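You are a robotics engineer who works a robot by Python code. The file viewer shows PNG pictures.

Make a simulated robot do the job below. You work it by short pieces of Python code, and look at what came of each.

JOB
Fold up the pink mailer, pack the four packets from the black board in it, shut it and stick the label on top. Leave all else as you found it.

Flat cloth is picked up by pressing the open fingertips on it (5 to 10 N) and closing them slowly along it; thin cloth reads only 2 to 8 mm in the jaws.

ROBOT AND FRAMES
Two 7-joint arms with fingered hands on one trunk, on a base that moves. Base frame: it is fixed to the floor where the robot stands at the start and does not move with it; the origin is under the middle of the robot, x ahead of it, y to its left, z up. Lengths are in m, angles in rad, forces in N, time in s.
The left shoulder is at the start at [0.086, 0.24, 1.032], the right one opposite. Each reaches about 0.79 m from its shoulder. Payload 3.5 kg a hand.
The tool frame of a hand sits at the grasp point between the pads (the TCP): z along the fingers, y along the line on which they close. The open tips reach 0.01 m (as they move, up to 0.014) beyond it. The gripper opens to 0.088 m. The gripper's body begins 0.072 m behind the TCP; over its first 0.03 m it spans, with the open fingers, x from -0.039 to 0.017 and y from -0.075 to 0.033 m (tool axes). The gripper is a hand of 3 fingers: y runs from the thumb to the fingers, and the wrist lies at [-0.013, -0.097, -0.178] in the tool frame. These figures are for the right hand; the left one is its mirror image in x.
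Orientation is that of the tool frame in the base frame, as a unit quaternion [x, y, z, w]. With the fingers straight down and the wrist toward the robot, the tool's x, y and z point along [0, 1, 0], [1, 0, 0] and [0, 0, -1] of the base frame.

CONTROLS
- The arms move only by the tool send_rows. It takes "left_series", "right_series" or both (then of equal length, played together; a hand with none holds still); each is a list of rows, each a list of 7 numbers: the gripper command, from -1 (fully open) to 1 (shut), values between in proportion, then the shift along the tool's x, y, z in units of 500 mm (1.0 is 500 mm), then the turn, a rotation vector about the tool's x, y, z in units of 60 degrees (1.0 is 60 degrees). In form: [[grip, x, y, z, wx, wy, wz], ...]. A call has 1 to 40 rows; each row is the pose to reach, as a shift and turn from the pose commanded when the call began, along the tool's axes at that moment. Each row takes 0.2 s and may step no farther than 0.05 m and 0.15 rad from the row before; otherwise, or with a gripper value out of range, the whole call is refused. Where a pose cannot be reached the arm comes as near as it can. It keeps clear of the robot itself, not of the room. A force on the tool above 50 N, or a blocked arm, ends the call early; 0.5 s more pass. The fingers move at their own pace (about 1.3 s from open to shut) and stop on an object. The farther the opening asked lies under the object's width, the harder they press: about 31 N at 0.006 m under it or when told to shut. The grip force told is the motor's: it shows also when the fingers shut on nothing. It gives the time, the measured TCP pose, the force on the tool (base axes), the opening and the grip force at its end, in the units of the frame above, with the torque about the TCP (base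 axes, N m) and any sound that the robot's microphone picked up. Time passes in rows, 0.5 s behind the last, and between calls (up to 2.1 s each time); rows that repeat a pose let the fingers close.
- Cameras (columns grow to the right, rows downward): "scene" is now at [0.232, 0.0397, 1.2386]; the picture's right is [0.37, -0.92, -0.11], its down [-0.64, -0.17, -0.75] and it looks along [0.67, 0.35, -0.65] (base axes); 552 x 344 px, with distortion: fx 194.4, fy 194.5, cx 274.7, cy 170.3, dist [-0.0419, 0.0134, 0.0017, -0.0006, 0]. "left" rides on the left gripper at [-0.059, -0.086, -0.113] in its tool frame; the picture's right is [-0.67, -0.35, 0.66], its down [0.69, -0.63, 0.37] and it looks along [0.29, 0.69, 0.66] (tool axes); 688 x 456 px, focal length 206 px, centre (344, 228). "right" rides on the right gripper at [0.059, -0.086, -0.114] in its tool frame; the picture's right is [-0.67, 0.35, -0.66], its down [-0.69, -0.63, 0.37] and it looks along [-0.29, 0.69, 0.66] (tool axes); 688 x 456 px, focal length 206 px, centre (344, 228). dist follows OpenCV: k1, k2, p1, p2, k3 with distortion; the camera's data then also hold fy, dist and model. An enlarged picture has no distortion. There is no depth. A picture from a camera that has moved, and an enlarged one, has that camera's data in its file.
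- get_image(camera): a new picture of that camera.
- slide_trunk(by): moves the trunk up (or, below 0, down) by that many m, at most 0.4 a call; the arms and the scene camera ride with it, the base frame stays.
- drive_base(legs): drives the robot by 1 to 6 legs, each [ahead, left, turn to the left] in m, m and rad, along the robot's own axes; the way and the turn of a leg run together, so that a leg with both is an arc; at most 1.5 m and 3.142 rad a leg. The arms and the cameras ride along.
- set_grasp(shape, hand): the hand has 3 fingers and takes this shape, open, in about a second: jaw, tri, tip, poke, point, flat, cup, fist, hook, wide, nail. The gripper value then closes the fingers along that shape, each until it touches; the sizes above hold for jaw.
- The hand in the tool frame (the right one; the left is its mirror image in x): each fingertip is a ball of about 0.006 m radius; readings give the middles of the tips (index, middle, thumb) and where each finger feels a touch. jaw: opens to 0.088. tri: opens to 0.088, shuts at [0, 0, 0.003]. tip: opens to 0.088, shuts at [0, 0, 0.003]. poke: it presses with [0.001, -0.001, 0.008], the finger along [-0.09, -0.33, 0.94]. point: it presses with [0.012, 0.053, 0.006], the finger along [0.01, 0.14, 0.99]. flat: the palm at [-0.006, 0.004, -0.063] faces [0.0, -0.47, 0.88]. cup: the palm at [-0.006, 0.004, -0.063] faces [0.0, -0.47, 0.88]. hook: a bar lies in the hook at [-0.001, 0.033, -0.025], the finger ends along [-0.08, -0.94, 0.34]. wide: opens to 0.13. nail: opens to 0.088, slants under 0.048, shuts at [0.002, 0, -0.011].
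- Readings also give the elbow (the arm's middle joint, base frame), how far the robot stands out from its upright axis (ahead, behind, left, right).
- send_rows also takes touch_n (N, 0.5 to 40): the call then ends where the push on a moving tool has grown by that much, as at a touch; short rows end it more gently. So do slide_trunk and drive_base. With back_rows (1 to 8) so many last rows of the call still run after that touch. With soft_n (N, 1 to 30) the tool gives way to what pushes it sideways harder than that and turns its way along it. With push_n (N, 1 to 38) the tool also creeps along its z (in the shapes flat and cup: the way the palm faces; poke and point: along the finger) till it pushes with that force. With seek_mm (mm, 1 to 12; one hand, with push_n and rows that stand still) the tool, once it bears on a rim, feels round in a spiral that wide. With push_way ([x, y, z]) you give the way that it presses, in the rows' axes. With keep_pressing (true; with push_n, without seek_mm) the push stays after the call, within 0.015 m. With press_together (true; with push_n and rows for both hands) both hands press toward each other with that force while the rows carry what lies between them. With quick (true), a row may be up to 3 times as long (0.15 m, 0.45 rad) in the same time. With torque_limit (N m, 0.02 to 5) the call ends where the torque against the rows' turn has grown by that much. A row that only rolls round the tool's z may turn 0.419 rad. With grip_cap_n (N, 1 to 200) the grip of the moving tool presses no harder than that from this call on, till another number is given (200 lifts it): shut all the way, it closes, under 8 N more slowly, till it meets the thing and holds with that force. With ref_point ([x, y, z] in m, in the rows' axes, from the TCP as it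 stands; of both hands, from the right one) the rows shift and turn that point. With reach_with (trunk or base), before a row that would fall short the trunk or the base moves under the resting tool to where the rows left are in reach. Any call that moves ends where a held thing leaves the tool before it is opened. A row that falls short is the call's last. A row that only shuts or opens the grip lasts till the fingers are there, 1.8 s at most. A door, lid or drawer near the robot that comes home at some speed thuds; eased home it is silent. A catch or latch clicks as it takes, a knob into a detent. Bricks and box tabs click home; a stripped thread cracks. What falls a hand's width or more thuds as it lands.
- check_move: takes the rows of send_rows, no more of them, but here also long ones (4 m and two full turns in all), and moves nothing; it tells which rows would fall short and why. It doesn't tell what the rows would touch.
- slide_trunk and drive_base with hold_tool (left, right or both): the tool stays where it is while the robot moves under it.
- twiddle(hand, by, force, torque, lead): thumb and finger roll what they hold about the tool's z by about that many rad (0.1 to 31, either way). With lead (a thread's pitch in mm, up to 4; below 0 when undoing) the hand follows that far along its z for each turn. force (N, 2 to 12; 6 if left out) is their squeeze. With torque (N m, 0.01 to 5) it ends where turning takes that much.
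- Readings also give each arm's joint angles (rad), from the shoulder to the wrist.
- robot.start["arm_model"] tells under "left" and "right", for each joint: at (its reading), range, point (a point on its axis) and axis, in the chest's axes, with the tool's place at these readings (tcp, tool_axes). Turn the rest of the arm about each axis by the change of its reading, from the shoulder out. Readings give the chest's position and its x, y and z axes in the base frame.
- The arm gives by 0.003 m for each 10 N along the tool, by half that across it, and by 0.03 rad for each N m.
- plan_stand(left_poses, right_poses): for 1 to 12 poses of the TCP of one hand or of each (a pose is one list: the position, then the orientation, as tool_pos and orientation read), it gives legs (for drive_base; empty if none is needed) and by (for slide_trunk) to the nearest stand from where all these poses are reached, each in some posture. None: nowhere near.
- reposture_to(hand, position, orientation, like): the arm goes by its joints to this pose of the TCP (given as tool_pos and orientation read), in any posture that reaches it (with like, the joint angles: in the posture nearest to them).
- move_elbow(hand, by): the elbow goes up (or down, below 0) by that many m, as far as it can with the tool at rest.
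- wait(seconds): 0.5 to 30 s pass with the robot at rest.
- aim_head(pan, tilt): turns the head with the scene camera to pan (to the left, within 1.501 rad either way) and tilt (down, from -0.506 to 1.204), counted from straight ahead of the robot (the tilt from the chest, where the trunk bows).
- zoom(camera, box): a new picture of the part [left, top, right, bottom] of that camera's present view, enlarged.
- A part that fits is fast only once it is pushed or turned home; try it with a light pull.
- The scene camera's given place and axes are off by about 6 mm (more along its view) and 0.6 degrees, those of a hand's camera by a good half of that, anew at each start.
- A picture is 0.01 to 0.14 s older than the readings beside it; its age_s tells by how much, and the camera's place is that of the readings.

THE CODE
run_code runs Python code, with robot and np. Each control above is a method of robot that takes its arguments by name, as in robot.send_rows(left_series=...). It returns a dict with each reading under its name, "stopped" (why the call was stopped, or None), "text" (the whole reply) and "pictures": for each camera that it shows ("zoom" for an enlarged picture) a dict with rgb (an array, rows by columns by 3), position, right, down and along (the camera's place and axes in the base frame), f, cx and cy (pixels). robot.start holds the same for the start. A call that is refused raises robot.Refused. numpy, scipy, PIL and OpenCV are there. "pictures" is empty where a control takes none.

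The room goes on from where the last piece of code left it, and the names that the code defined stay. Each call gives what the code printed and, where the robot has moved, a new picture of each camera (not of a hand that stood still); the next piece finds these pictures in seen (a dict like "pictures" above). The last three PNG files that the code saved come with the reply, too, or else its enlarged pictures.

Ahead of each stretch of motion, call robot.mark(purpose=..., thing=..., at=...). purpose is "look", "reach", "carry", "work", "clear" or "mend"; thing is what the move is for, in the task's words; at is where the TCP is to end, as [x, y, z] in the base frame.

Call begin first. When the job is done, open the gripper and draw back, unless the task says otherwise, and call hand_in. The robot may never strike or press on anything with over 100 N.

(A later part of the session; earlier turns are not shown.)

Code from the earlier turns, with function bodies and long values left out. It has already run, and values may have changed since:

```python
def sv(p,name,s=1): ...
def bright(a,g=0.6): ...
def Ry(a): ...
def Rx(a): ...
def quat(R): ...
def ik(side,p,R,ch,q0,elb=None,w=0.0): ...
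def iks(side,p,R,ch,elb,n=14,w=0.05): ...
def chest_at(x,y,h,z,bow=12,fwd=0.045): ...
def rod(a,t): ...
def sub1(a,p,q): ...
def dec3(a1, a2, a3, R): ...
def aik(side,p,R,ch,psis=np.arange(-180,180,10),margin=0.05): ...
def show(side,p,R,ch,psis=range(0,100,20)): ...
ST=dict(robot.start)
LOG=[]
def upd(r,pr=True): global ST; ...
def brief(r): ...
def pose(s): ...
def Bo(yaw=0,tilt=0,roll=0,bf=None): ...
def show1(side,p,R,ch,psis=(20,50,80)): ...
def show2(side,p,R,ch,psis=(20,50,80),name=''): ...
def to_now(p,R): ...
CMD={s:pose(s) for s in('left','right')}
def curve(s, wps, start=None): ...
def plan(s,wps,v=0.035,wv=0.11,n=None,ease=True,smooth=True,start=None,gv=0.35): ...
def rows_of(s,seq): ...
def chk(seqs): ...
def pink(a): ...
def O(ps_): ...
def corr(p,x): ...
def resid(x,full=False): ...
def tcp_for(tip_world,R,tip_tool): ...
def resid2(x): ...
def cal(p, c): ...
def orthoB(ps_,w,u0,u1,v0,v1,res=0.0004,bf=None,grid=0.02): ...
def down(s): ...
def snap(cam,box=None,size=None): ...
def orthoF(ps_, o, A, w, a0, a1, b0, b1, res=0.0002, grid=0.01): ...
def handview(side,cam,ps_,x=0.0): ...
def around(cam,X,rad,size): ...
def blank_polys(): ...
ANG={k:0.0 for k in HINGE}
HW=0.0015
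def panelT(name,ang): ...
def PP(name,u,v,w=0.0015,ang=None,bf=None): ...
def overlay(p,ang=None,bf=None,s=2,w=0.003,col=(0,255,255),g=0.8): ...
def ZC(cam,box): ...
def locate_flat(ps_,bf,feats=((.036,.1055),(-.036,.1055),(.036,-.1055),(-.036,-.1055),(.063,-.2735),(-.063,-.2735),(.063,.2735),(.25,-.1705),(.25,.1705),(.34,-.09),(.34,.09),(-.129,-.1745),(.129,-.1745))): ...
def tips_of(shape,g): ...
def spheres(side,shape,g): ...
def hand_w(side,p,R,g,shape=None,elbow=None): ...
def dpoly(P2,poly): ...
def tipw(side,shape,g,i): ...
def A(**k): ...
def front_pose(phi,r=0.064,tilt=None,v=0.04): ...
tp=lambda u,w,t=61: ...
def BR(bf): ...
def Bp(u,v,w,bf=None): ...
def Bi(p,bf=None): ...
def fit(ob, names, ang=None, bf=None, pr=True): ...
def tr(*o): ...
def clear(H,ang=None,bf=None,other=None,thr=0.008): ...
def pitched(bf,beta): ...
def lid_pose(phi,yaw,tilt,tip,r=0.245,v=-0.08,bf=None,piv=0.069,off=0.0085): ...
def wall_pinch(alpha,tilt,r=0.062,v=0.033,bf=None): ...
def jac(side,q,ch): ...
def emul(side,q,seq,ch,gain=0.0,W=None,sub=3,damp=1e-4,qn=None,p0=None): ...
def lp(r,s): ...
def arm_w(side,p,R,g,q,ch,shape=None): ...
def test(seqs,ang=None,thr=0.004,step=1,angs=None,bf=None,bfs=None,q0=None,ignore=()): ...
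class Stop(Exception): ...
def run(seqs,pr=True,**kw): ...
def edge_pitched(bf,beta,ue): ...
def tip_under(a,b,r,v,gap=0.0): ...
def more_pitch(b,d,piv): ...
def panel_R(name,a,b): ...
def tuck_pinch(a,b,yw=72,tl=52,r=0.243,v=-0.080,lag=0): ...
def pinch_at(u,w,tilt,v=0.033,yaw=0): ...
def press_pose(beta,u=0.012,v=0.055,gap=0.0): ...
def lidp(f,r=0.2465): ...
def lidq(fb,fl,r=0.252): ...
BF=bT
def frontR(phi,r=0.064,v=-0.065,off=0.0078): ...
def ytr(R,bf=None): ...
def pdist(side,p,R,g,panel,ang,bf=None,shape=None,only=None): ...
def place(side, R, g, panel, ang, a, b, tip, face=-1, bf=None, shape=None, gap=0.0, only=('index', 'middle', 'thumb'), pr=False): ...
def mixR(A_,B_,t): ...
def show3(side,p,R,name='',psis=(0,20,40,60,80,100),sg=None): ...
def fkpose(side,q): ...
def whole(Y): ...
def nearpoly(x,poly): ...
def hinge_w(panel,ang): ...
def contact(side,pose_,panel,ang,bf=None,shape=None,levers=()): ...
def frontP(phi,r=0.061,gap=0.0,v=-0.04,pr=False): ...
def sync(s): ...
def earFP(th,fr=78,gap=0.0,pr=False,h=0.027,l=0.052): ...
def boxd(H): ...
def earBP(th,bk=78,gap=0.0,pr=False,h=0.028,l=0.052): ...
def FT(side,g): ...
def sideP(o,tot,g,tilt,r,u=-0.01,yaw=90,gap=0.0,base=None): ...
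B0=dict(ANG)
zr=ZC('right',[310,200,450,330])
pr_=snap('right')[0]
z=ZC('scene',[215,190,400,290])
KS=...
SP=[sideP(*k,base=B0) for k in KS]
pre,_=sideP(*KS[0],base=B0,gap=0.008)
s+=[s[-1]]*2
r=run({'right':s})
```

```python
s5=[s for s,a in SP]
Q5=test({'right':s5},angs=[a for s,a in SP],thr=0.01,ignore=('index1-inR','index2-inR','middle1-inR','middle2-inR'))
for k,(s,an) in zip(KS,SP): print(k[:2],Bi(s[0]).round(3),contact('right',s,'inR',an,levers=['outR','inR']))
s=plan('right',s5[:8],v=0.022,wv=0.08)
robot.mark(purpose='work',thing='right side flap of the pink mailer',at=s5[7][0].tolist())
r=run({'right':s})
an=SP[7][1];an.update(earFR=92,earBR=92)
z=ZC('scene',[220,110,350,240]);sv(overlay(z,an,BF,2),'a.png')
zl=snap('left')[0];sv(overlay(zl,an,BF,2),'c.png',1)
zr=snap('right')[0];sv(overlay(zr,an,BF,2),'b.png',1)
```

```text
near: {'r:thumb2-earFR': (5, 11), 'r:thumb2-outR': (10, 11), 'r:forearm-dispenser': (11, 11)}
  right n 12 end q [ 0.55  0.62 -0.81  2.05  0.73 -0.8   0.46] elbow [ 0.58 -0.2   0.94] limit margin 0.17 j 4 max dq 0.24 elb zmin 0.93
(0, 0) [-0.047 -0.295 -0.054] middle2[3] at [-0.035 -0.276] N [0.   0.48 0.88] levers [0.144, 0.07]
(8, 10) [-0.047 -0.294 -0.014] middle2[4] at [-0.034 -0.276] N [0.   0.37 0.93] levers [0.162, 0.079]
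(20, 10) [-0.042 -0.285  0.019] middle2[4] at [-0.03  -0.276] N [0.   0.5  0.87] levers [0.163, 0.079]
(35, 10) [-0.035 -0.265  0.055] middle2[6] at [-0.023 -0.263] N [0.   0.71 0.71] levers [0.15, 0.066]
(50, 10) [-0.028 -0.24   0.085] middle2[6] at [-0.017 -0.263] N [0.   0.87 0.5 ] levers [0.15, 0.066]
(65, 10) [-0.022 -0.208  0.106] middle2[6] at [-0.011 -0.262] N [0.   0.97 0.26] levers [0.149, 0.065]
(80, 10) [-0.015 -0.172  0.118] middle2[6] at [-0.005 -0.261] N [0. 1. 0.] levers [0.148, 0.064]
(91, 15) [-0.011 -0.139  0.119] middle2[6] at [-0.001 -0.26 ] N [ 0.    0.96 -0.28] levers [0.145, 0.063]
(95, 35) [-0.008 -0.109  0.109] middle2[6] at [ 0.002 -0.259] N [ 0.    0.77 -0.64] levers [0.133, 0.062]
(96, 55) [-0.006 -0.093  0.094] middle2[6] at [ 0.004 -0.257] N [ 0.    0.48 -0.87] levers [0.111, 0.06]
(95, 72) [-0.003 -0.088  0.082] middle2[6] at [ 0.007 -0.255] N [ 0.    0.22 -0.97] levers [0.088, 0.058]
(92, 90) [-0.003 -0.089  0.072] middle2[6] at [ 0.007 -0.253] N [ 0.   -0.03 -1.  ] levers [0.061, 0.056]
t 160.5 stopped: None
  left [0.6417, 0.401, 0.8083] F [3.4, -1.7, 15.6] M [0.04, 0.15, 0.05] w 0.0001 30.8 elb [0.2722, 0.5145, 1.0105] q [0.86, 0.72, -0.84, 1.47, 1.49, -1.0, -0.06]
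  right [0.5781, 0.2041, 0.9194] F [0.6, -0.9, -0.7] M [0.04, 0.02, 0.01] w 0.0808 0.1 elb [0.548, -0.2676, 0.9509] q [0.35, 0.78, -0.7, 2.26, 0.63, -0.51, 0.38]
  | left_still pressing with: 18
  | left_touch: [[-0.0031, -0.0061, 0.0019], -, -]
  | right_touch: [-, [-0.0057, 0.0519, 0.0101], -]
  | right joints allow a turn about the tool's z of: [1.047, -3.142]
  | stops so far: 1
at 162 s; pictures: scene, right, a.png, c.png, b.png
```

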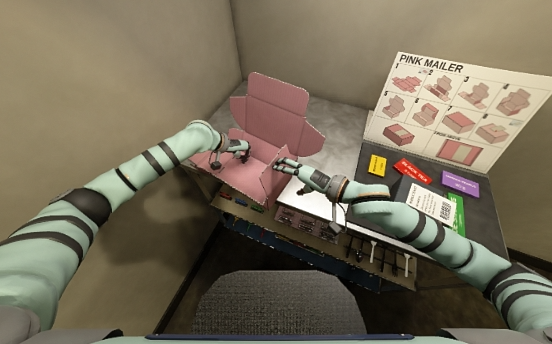

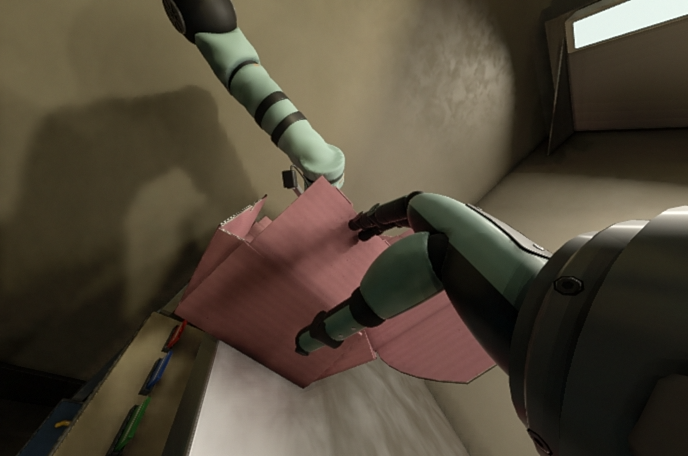

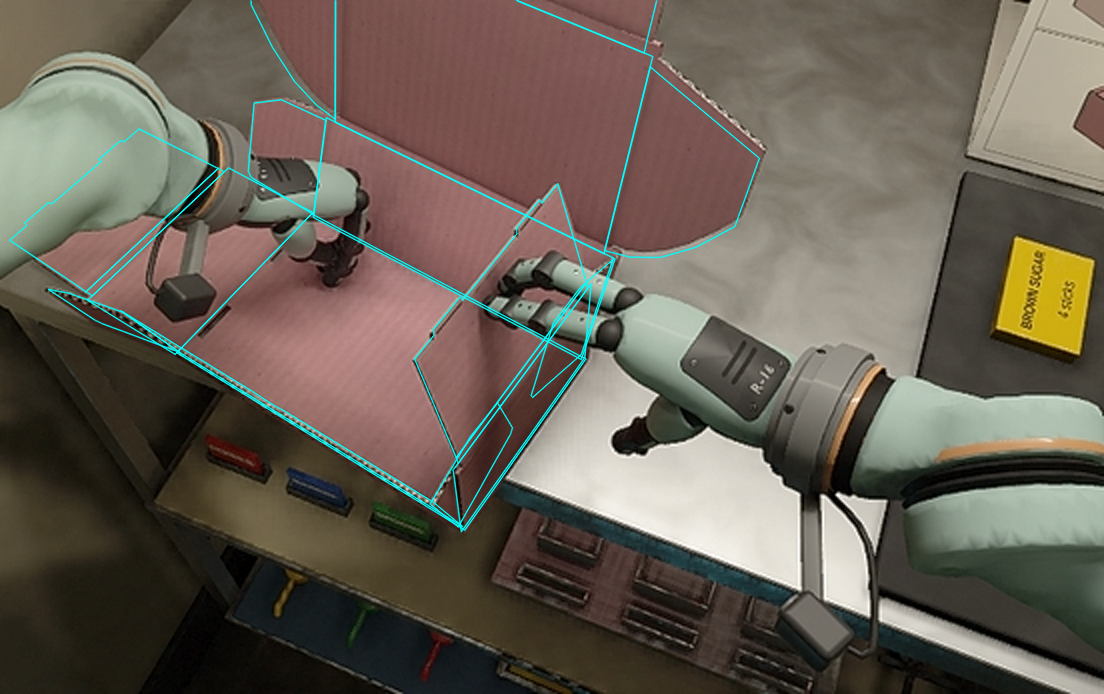

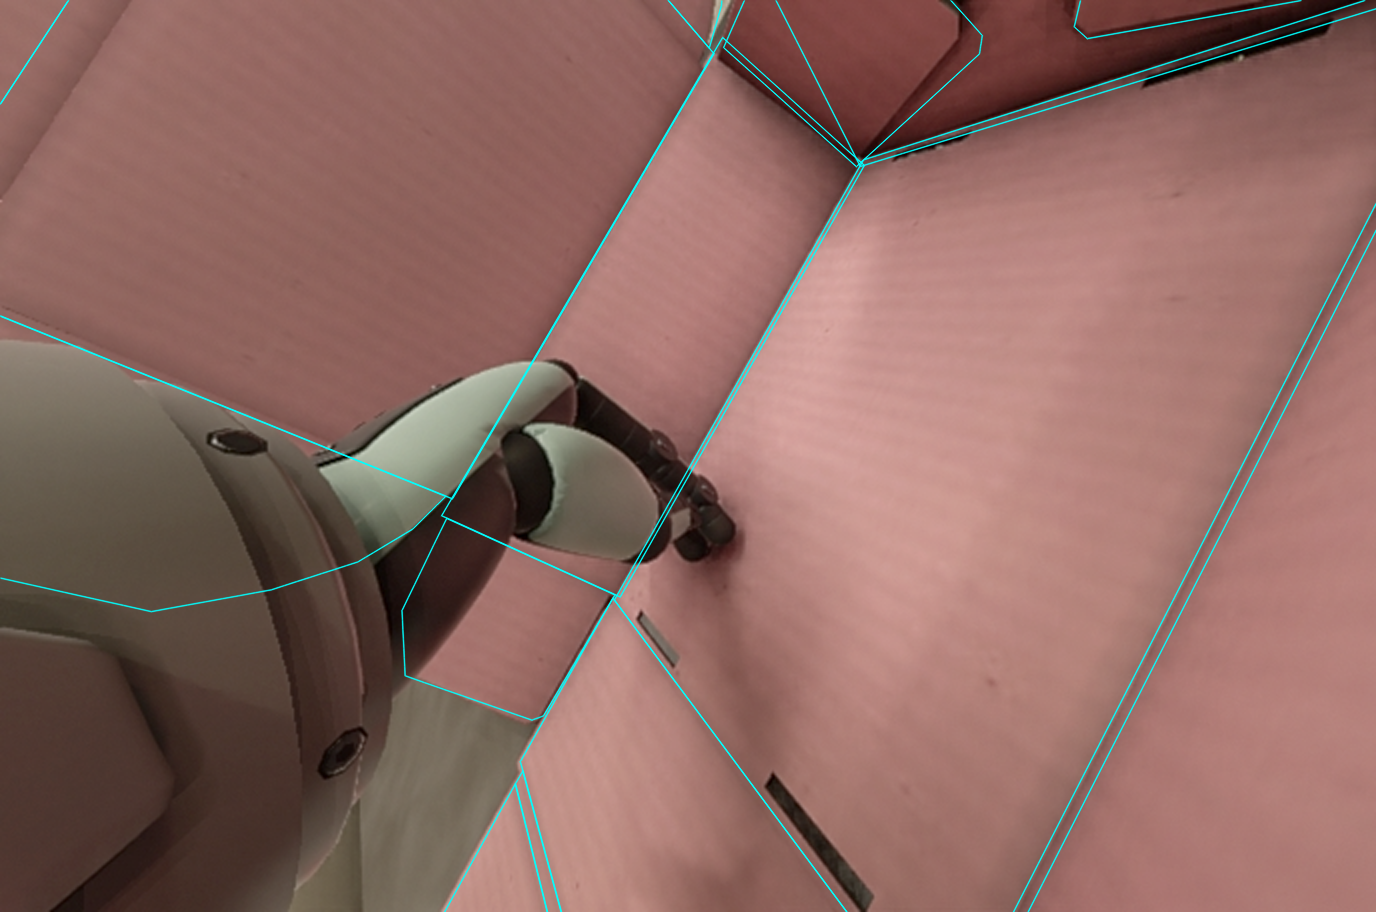

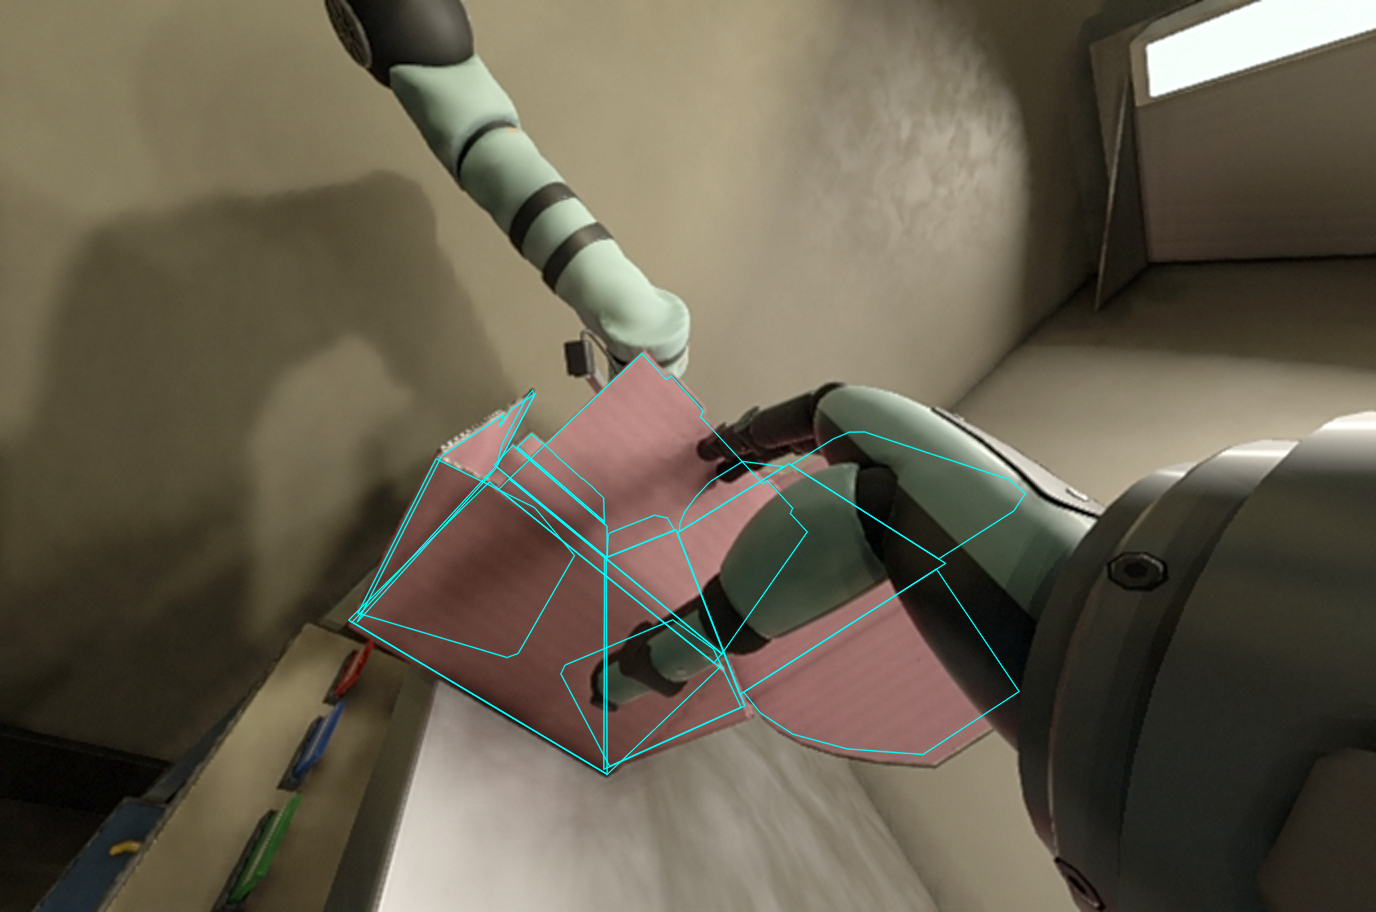

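```python
s=plan('right',s5[8:10],v=0.012,wv=0.06)
robot.mark(purpose='work',thing='right inner wall of the pink mailer',at=s5[9][0].tolist())
r=run({'right':s})
an=SP[9][1];an.update(earFR=105,earBR=100)
z=ZC('scene',[220,110,350,240]);sv(overlay(z,an,BF,2),'a.png')
zl=snap('left')[0];sv(overlay(zl,an,BF,2),'c.png',1)
zr=snap('right')[0];sv(overlay(zr,an,BF,2),'b.png',1)
```

```text
t 164.3 stopped: None
  left [0.6415, 0.4011, 0.8083] F [3.1, -1.9, 16.6] M [-0.03, 0.11, 0.01] w 0.0001 30.8 elb [0.2722, 0.5145, 1.0105] q [0.86, 0.72, -0.84, 1.47, 1.49, -1.0, -0.06]
  right [0.5869, 0.2503, 0.8946] F [-0.6, -1.3, 1.9] M [0.11, -0.06, 0.02] w 0.0815 0.0 elb [0.5594, -0.2176, 0.935] q [0.48, 0.64, -0.77, 2.11, 0.64, -0.63, 0.41]
  | left_still pressing with: 18
  | left_touch: [[-0.0036, -0.005, 0.0027], -, -]
  | right_touch: [-, [-0.0052, 0.0543, 0.0101], -]
  | right joints allow a turn about the tool's z of: [0.873, -2.793]
  | stops so far: 1
at 166 s; pictures: scene, right, a.png, c.png, b.png
```

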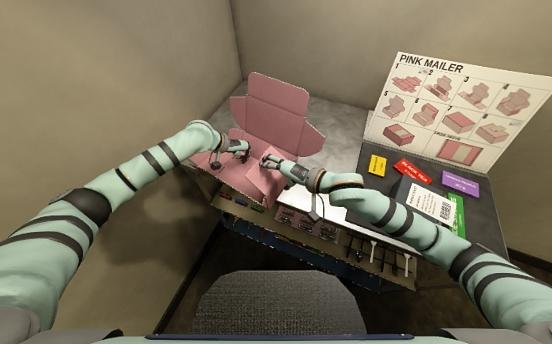

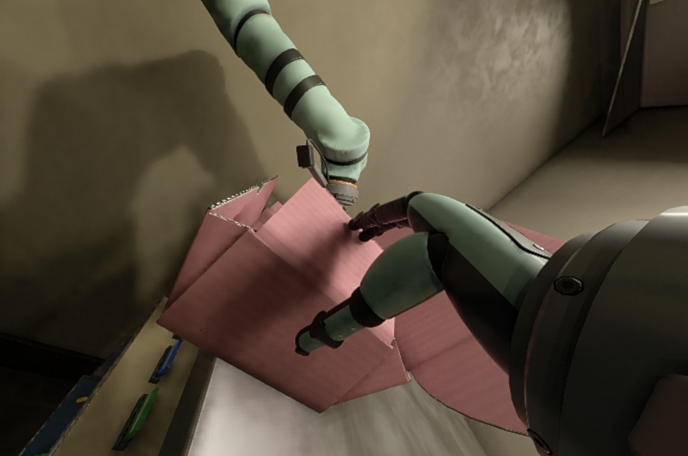

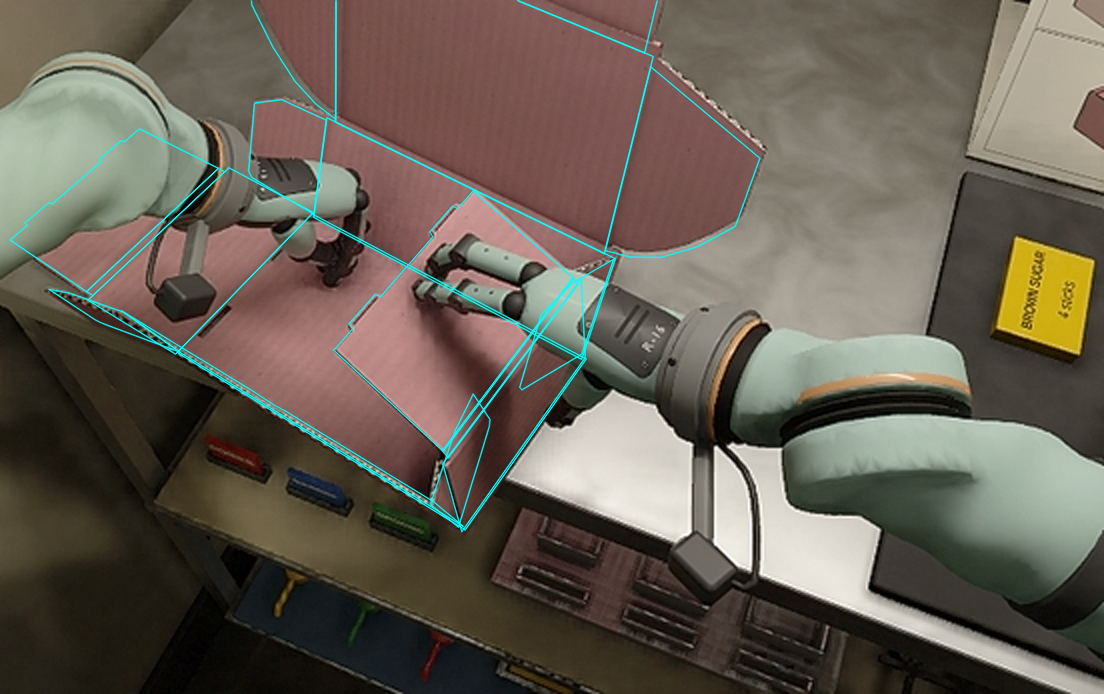

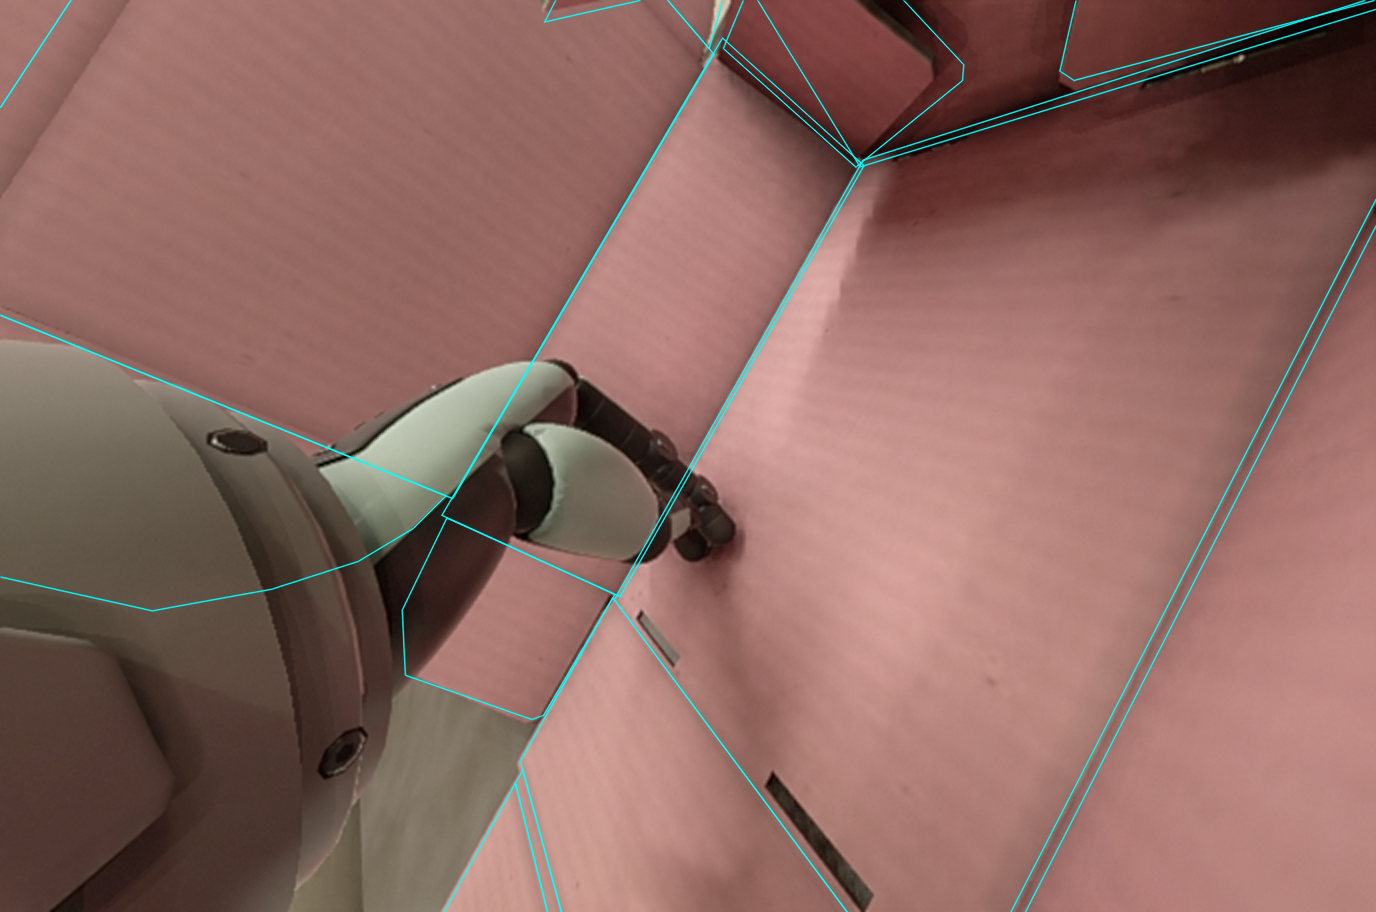

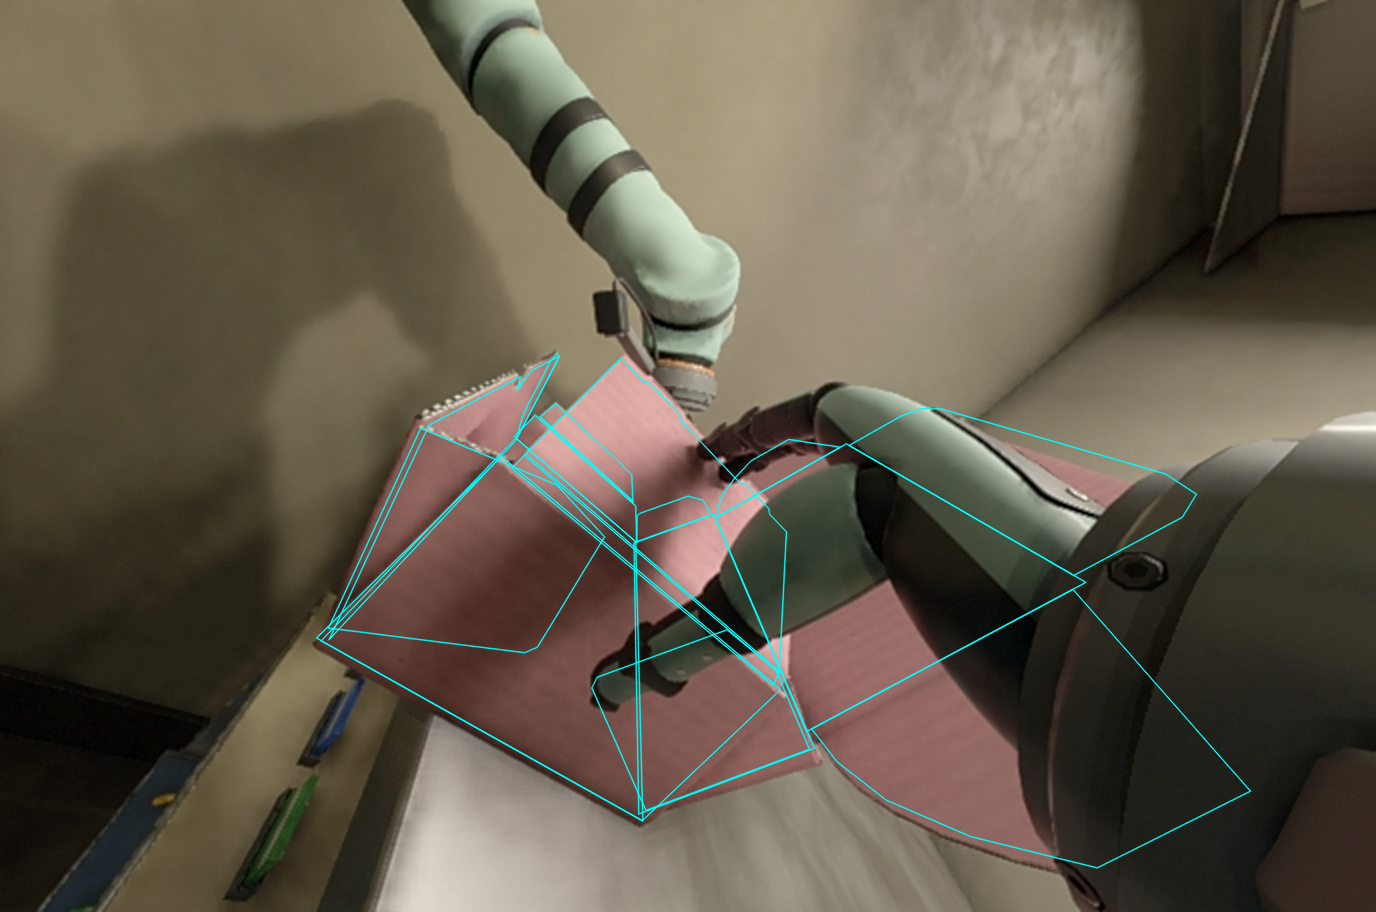

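```python
def sideP(o,tot,g,tilt,r,u=-0.01,yaw=90,roll=0,gap=0.0,base=None):
    an=dict(base or ANG);an.update(outR=o,stripR=tot/2,inR=tot/2)
    return place('right',Bo(yaw,tilt,roll),g,'inR',an,u,-0.197-r,FT('right',g),gap=gap,only=('index','middle')),an
B1=A(front=85,back=88,lid=18,earFR=90,earBR=90)
K2=[(94,68,-0.95,33,0.06,-0.003,87,-5),(91,81,-0.85,30,0.058,-0.003,86,-10)]
S2=[sideP(*k,base=B1) for k in K2]
Q=test({'right':[s for s,a in S2]},angs=[a for s,a in S2],thr=0.012,ignore=('index2-inR','middle2-inR'))
for s,a in S2: print(Bi(s[0]).round(3),contact('right',s,'inR',a,levers=['outR','inR']))
z=ZC('scene',[245,150,315,215]);sv(bright(z['rgb'],0.7),'a.png',2)
```

```text
near: {}
  right n 2 end q [ 0.48  0.57 -0.79  2.13  0.53 -0.88  0.44] elbow [ 0.55 -0.2   0.92] limit margin 0.38 j 4 max dq 0.12 elb zmin 0.92
[-0.005 -0.09   0.087] index2[6] at [-0.01  -0.257] N [ 0.    0.31 -0.95] levers [0.094, 0.06]
[-0.004 -0.092  0.081] index2[6] at [-0.01  -0.255] N [ 0.    0.14 -0.99] levers [0.075, 0.058]
at 168 s; pictures: a.png
```

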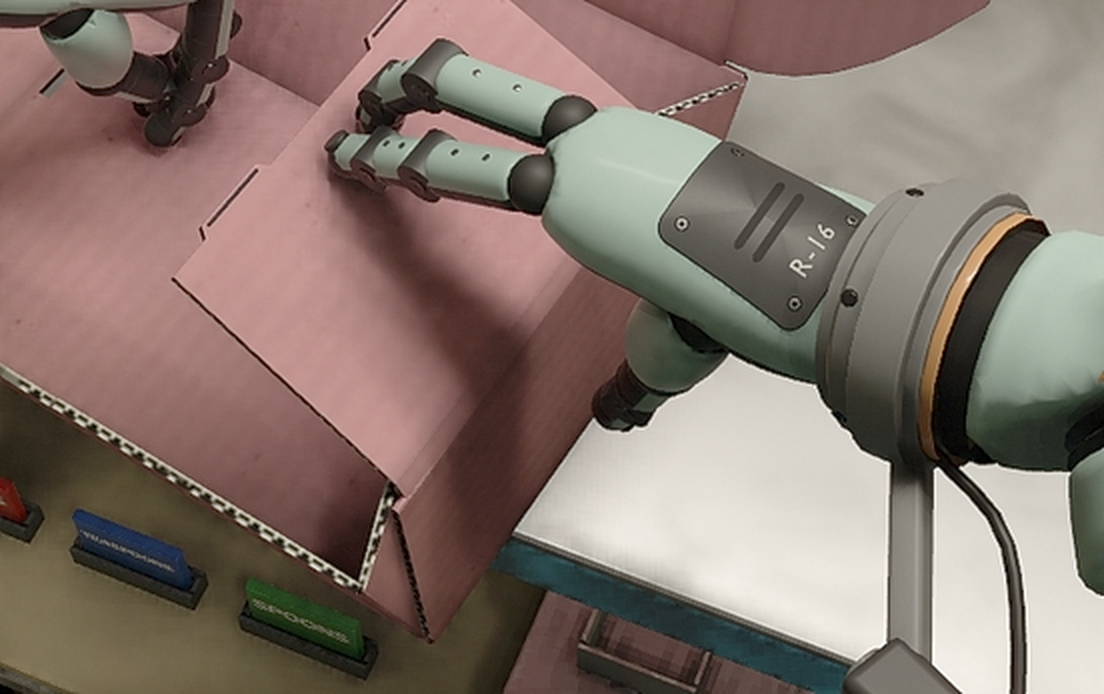

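```python
s=plan('right',[s for s,a in S2],v=0.008,wv=0.06)
r=run({'right':s})
an=A(outR=91,stripR=40,inR=41,earFR=92,earBR=92,back=64)
z=ZC('scene',[220,110,350,240]);sv(overlay(z,an,BF,2),'a.png')
z3=ZC('scene',[215,60,345,170]);sv(overlay(z3,an,BF,2),'c.png',1)
zr=snap('right')[0];sv(overlay(zr,an,BF,2),'b.png',1)
```

```text
t 171.6 stopped: None
  left [0.6413, 0.4012, 0.8084] F [4.3, -2.6, 17.3] M [0.02, 0.12, -0.02] w 0.0001 31.3 elb [0.2722, 0.5145, 1.0105] q [0.86, 0.72, -0.84, 1.47, 1.49, -1.0, -0.06]
  right [0.5897, 0.2521, 0.8826] F [-1.2, 0.8, 6.9] M [0.26, -0.01, 0.02] w 0.08 0.1 elb [0.5564, -0.1965, 0.9272] q [0.48, 0.57, -0.79, 2.13, 0.53, -0.87, 0.44]
  | left_still pressing with: 18
  | left_touch: [[-0.003, -0.0051, 0.0014], -, -]
  | right_touch: [[0.0053, 0.0451, 0.0075], [-0.0061, 0.0464, 0.0094], -]
  | right joints allow a turn about the tool's z of: [0.873, -0.873]
  | stops so far: 1
at 172 s; pictures: scene, right, a.png, c.png, b.png
```

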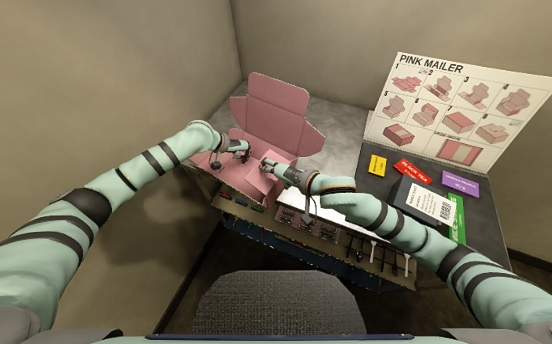

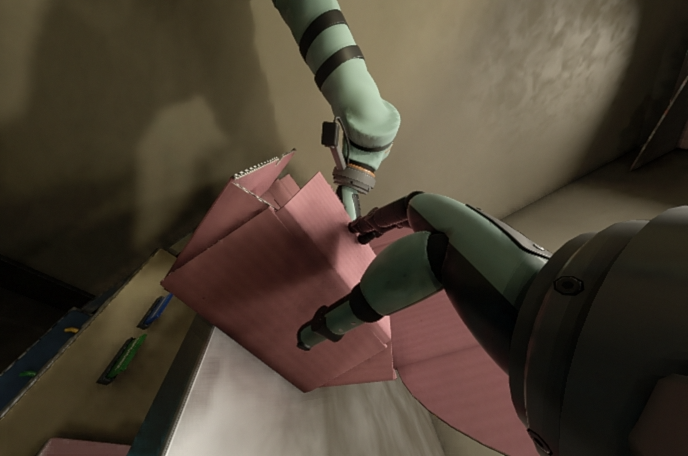

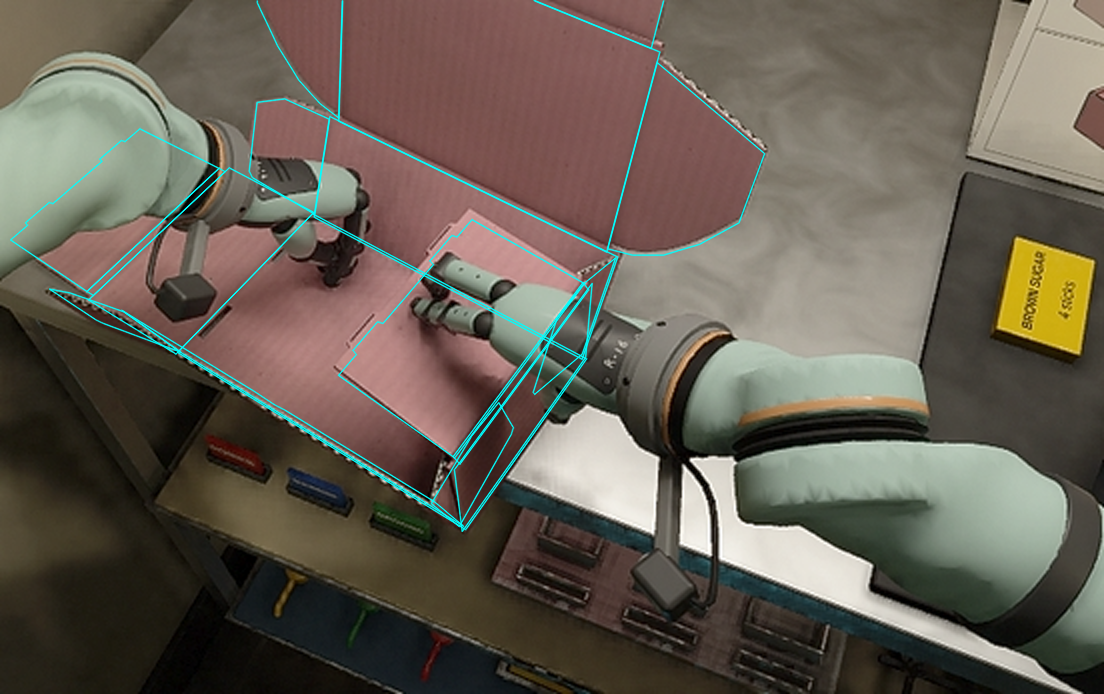

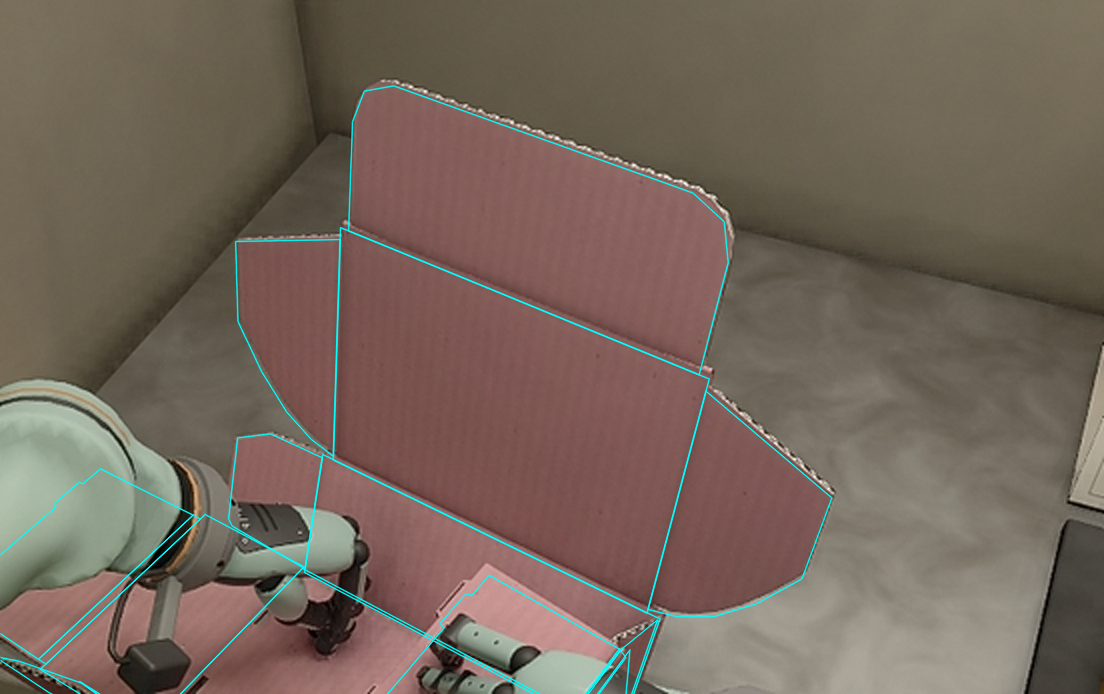

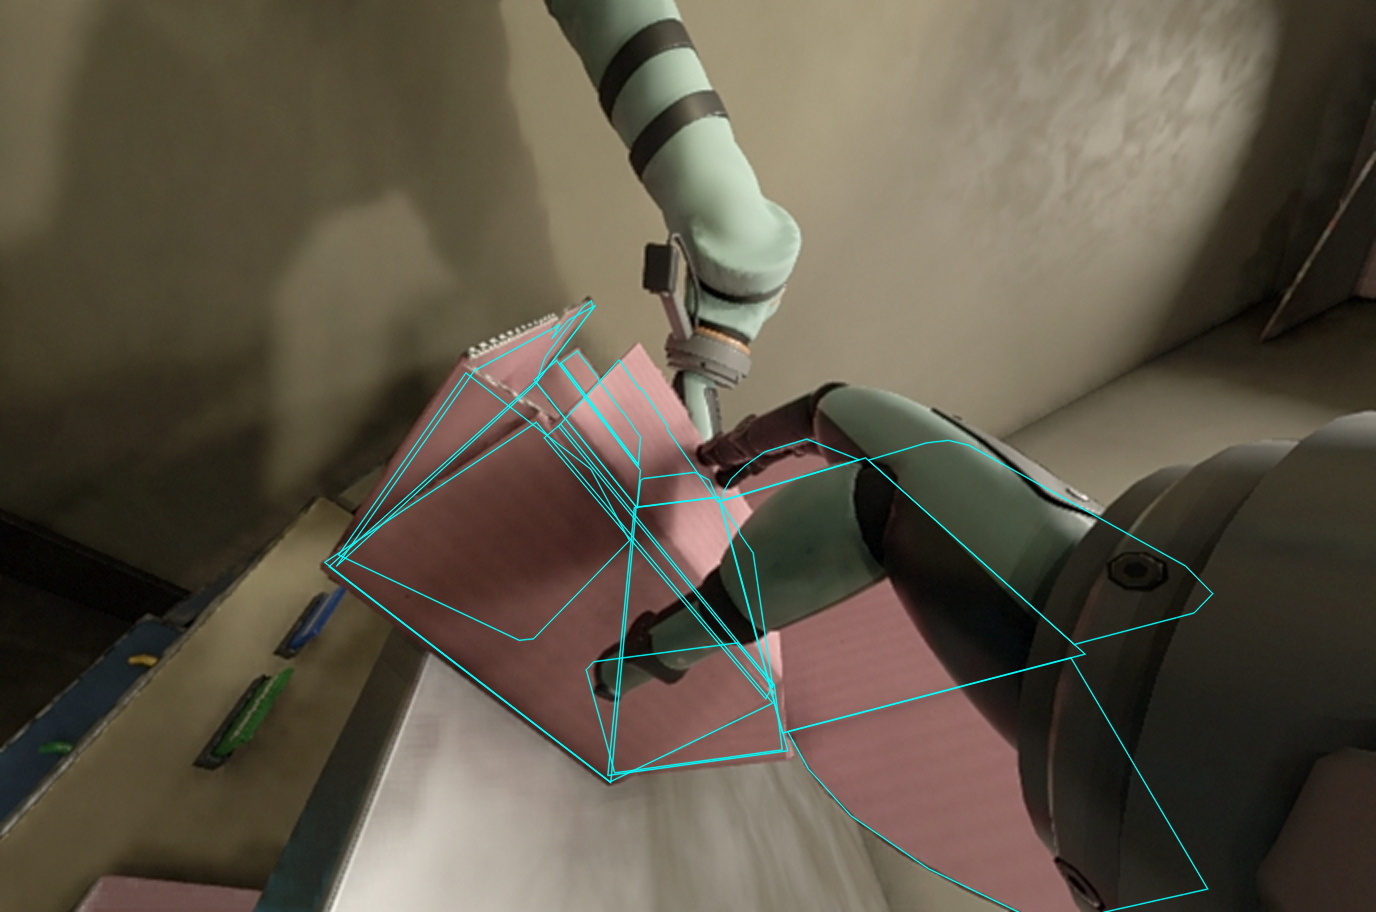

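```python
ob=[(z,2,'inR',-0.0635,-0.2735,0,336,366),(z,2,'inR',0.0635,-0.2735,0,472,209),(zr,2,'inR',-0.0635,-0.2735,0,640,343),(zr,2,'outR',-0.0705,-0.191,0,548,426),(zr,2,'front',-0.147,-0.1095,HW,468,361)]
an,_=fit(ob,['outR','inR','front'],an)
ANG.update(an);ANG.update(earFR=105,earBR=100)
sync('left');print(Bi(CMD['left'][0]).round(4))
TH={'left':lambda g:tips_of('jaw',g)[2]*[-1,1,1],'right':lambda g:tips_of('jaw',g)[2]}
RN=Bo(-15,28,0)
def nudge(phi,gap=0.0): return place('left',RN,-1,'front',A(front=phi),-0.069-0.064,0.045,TH['left'](-1),gap=gap,only=('thumb',))
n0=nudge(ANG['front'],0.008);n1=nudge(89)
print(Bi(n0[0]).round(3),Bi(n1[0]).round(3),contact('left',n1,'front',A(front=89),levers=['front']))
wp=[(Bp(0.026,0.06,0.026),Bo(-22,5,0),0.5),(Bp(0.0,0.056,0.075),Bo(-20,14,0),-0.7),(Bp(-0.035,0.046,0.118),Bo(-17,22,0),-1),(Bp(-0.066,0.036,0.112),RN,-1),n0]
sl=plan('left',wp,v=0.022,wv=0.08,gv=0.4)
Q=test({'left':sl},thr=0.01,ignore=('base','table'))
sl2=plan('left',[nudge(80),n1],n=4,start=sl[-1][:2]);sl2=[(p,R,-1) for p,R,g in sl2]
Q=test({'left':sl2},thr=0.01,q0={'left':Q['left'][-1]},ignore=('thumb2-front',))
```

```text
{'outR': 91.9, 'inR': 33.8, 'front': 73.3} {'c': array([0.601, 0.343, 0.8  ]), 'yaw': np.float64(-4.8006)} res mm [0.8 0.9 1.3 3.9 1.2]
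[ 0.033  0.062 -0.   ]
[-0.063  0.034  0.082] [-0.035  0.034  0.09 ] thumb2[6] at [-0.133  0.045] N [1.   0.   0.02] levers [0.064]
near: {'l:forearm-wall': (0, 7), 'l:elbow-wall': (14, 7), 'l:thumb2-front': (8, 11)}
  left n 12 end q [ 0.32  0.97 -0.53  2.11  1.09 -0.59  0.14] elbow [0.11 0.52 0.99] limit margin 0.34 j 4 max dq 0.13 elb zmin 0.99
near: {'l:forearm-wall': (18, 0)}
  left n 4 end q [ 0.42  0.92 -0.56  2.04  1.11 -0.63  0.15] elbow [0.14 0.52 0.99] limit margin 0.41 j 4 max dq 0.05 elb zmin 0.99
at 172 s; pictures: none, as the robot has not moved
```

```python
for yw,tl in[(0,22),(8,22),(8,15),(15,18)]:
    RN=Bo(yw,tl,0)
    def nudge(phi,gap=0.0): return place('left',RN,-1,'front',A(front=phi),-0.069-0.064,0.028,TH['left'](-1),gap=gap,only=('thumb',))
    n0=nudge(ANG['front'],0.008);n1=nudge(89);R0l=CMD['left'][1]
    wp=[(Bp(0.026,0.058,0.026),mixR(R0l,RN,0.15),0.5),(Bp(0.0,0.05,0.072),mixR(R0l,RN,0.5),-0.7),(Bp(-0.032,0.04,n0[0][2]-0.8+0.034),mixR(R0l,RN,0.8),-1),(n0[0]+[-0.003,0,0.028],RN,-1),n0]
    sl=plan('left',wp,v=0.022,wv=0.08,gv=0.4);print(yw,tl)
    Q=test({'left':sl},thr=0.01,ignore=('base','table'))
    sl2=[nudge(80),n1]
    Q=test({'left':sl2},thr=0.01,q0={'left':Q['left'][-1]},ignore=('thumb2-front',))
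```

```text
0 22
near: {'l:forearm-wall': (16, 6), 'l:thumb2-front': (8, 7)}
  left n 11 end q [ 0.33  0.86 -0.55  2.23  0.68 -0.97  0.76] elbow [0.12 0.5  0.97] limit margin 0.22 j 4 max dq 0.13 elb zmin 0.97
near: {}
  left n 2 end q [ 0.43  0.81 -0.58  2.15  0.71 -1.    0.76] elbow [0.15 0.5  0.97] limit margin 0.34 j 4 max dq 0.04 elb zmin 0.97
8 22
near: {'l:thumb2-front': (8, 11)}
  left n 12 end q [ 0.31  0.81 -0.56  2.26  0.55 -1.1   0.95] elbow [0.12 0.49 0.96] limit margin 0.2 j 4 max dq 0.14 elb zmin 0.96
near: {}
  left n 2 end q [ 0.41  0.77 -0.58  2.17  0.59 -1.13  0.94] elbow [0.16 0.49 0.95] limit margin 0.31 j 4 max dq 0.04 elb zmin 0.95
8 15
near: {'l:forearm-wall': (18, 6), 'l:thumb2-front': (7, 7)}
  left n 11 end q [ 0.44  0.88 -0.65  2.23  0.69 -1.22  1.05] elbow [0.15 0.51 0.98] limit margin 0.22 j 4 max dq 0.16 elb zmin 0.98
near: {}
  left n 2 end q [ 0.53  0.82 -0.66  2.14  0.73 -1.24  1.03] elbow [0.18 0.51 0.98] limit margin 0.34 j 4 max dq 0.04 elb zmin 0.98
15 18
near: {'l:thumb2-front': (8, 8)}
  left n 12 end q [ 0.38  0.82 -0.62  2.26  0.55 -1.3   1.16] elbow [0.14 0.5  0.96] limit margin 0.19 j 4 max dq 0.17 elb zmin 0.96
near: {}
  left n 2 end q [ 0.48  0.76 -0.64  2.17  0.59 -1.32  1.15] elbow [0.17 0.5  0.96] limit margin 0.31 j 4 max dq 0.04 elb zmin 0.96
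at 172 s; pictures: none, as the robot has not moved
```

```python
RN=Bo(5,22,0)
n0=nudge(ANG['front'],0.009);n1=nudge(90)
wp=[(Bp(0.026,0.058,0.026),mixR(R0l,RN,0.15),0.4),(Bp(0.0,0.05,0.074),mixR(R0l,RN,0.5),-0.8),(Bp(-0.032,0.04,n0[0][2]-0.8+0.036),mixR(R0l,RN,0.8),-1),(n0[0]+[-0.003,0,0.03],RN,-1),n0]
sl=plan('left',wp,v=0.02,wv=0.08,gv=0.4)
test({'left':sl},thr=0.01,ignore=('base','table'))
robot.mark(purpose='reach',thing='front wall of the pink mailer',at=n0[0].tolist())
r=run({'left':sl});sync('left');print(ST['left_fingertips'],Bi(CMD['left'][0]).round(3),Bi(n0[0]).round(3))
z=ZC('scene',[200,110,350,240]);sv(overlay(z,ANG,BF,2),'a.png')
```

```text
near: {'l:thumb2-front': (9, 11)}
  left n 12 end q [ 0.31  0.84 -0.56  2.25  0.59 -1.05  0.88] elbow [0.12 0.5  0.96] limit margin 0.2 j 4 max dq 0.13 elb zmin 0.96
t 174.5 stopped: None
  left [0.5439, 0.38, 0.8777] F [2.7, 0.3, 3.4] M [-0.06, 0.05, -0.01] w 0.0823 0.0 elb [0.1226, 0.5029, 0.9574] q [0.32, 0.83, -0.56, 2.26, 0.59, -1.07, 0.9]
  right [0.5884, 0.2523, 0.8819] F [-2.4, -0.5, 4.6] M [0.17, -0.01, 0.14] w 0.0791 0.1 elb [0.5538, -0.1995, 0.9231] q [0.48, 0.57, -0.79, 2.13, 0.53, -0.87, 0.43]
  | left_touch: [-, -, [-0.0046, -0.0548, 0.0057]]
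  | right_touch: [[0.0062, 0.0467, 0.0065], [-0.0062, 0.049, 0.0102], -]
  | left joints allow a turn about the tool's z of: [0.698, -1.396]
  | stops so far: 1
[[-0.0054, 0.0467, 0.0032], [0.0089, 0.0489, 0.0028], [-0.0012, -0.0476, 0.0021]] [-0.062  0.032  0.076] [-0.063  0.032  0.076]
at 175 s; pictures: scene, left, a.png
```

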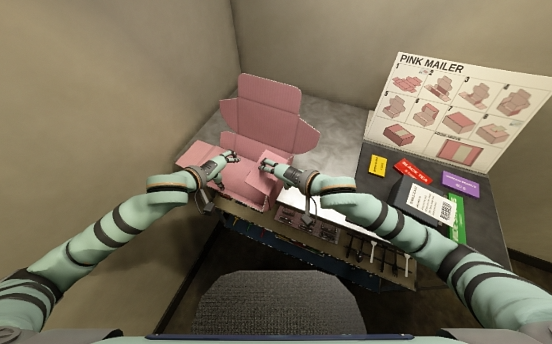

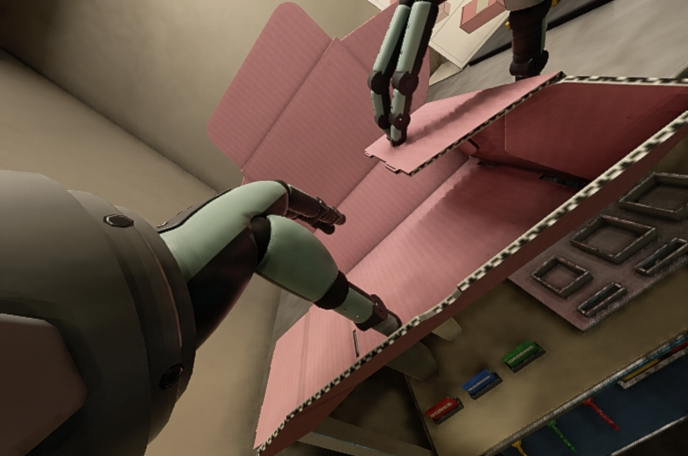

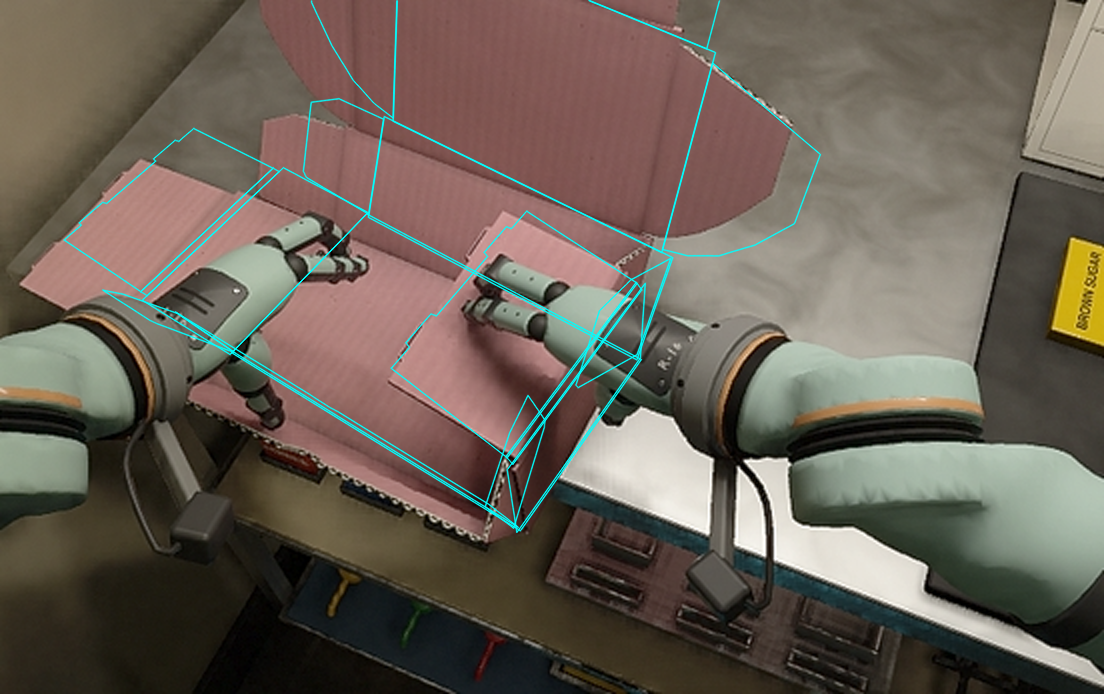

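```python
zl=snap('left')[0];sv(bright(zl['rgb'],0.8),'c.png',2)
zr=snap('right')[0];sv(bright(zr['rgb'],0.8),'b.png',2)
z=ZC('scene',[165,65,335,225]);sv(bright(z['rgb'],0.8),'a.png',2)
for s in sl: print(Bi(s[0]+s[1]@TH['left'](-1)).round(3),round(s[2],2))
```

```text
[-0.014  0.081  0.001] 0.87
[-0.019  0.076  0.016] 0.51
[-0.026  0.071  0.03 ] 0.12
[-0.035  0.066  0.044] -0.28
[-0.044  0.06   0.058] -0.67
[-0.055  0.054  0.073] -0.85
[-0.067  0.047  0.089] -0.93
[-0.08   0.04   0.095] -1.0
[-0.103  0.032  0.091] -1.0
[-0.111  0.028  0.084] -1.0
[-0.11   0.028  0.065] -1.0
[-0.108  0.028  0.056] -1.0
at 175 s; pictures: c.png, b.png, a.png
```

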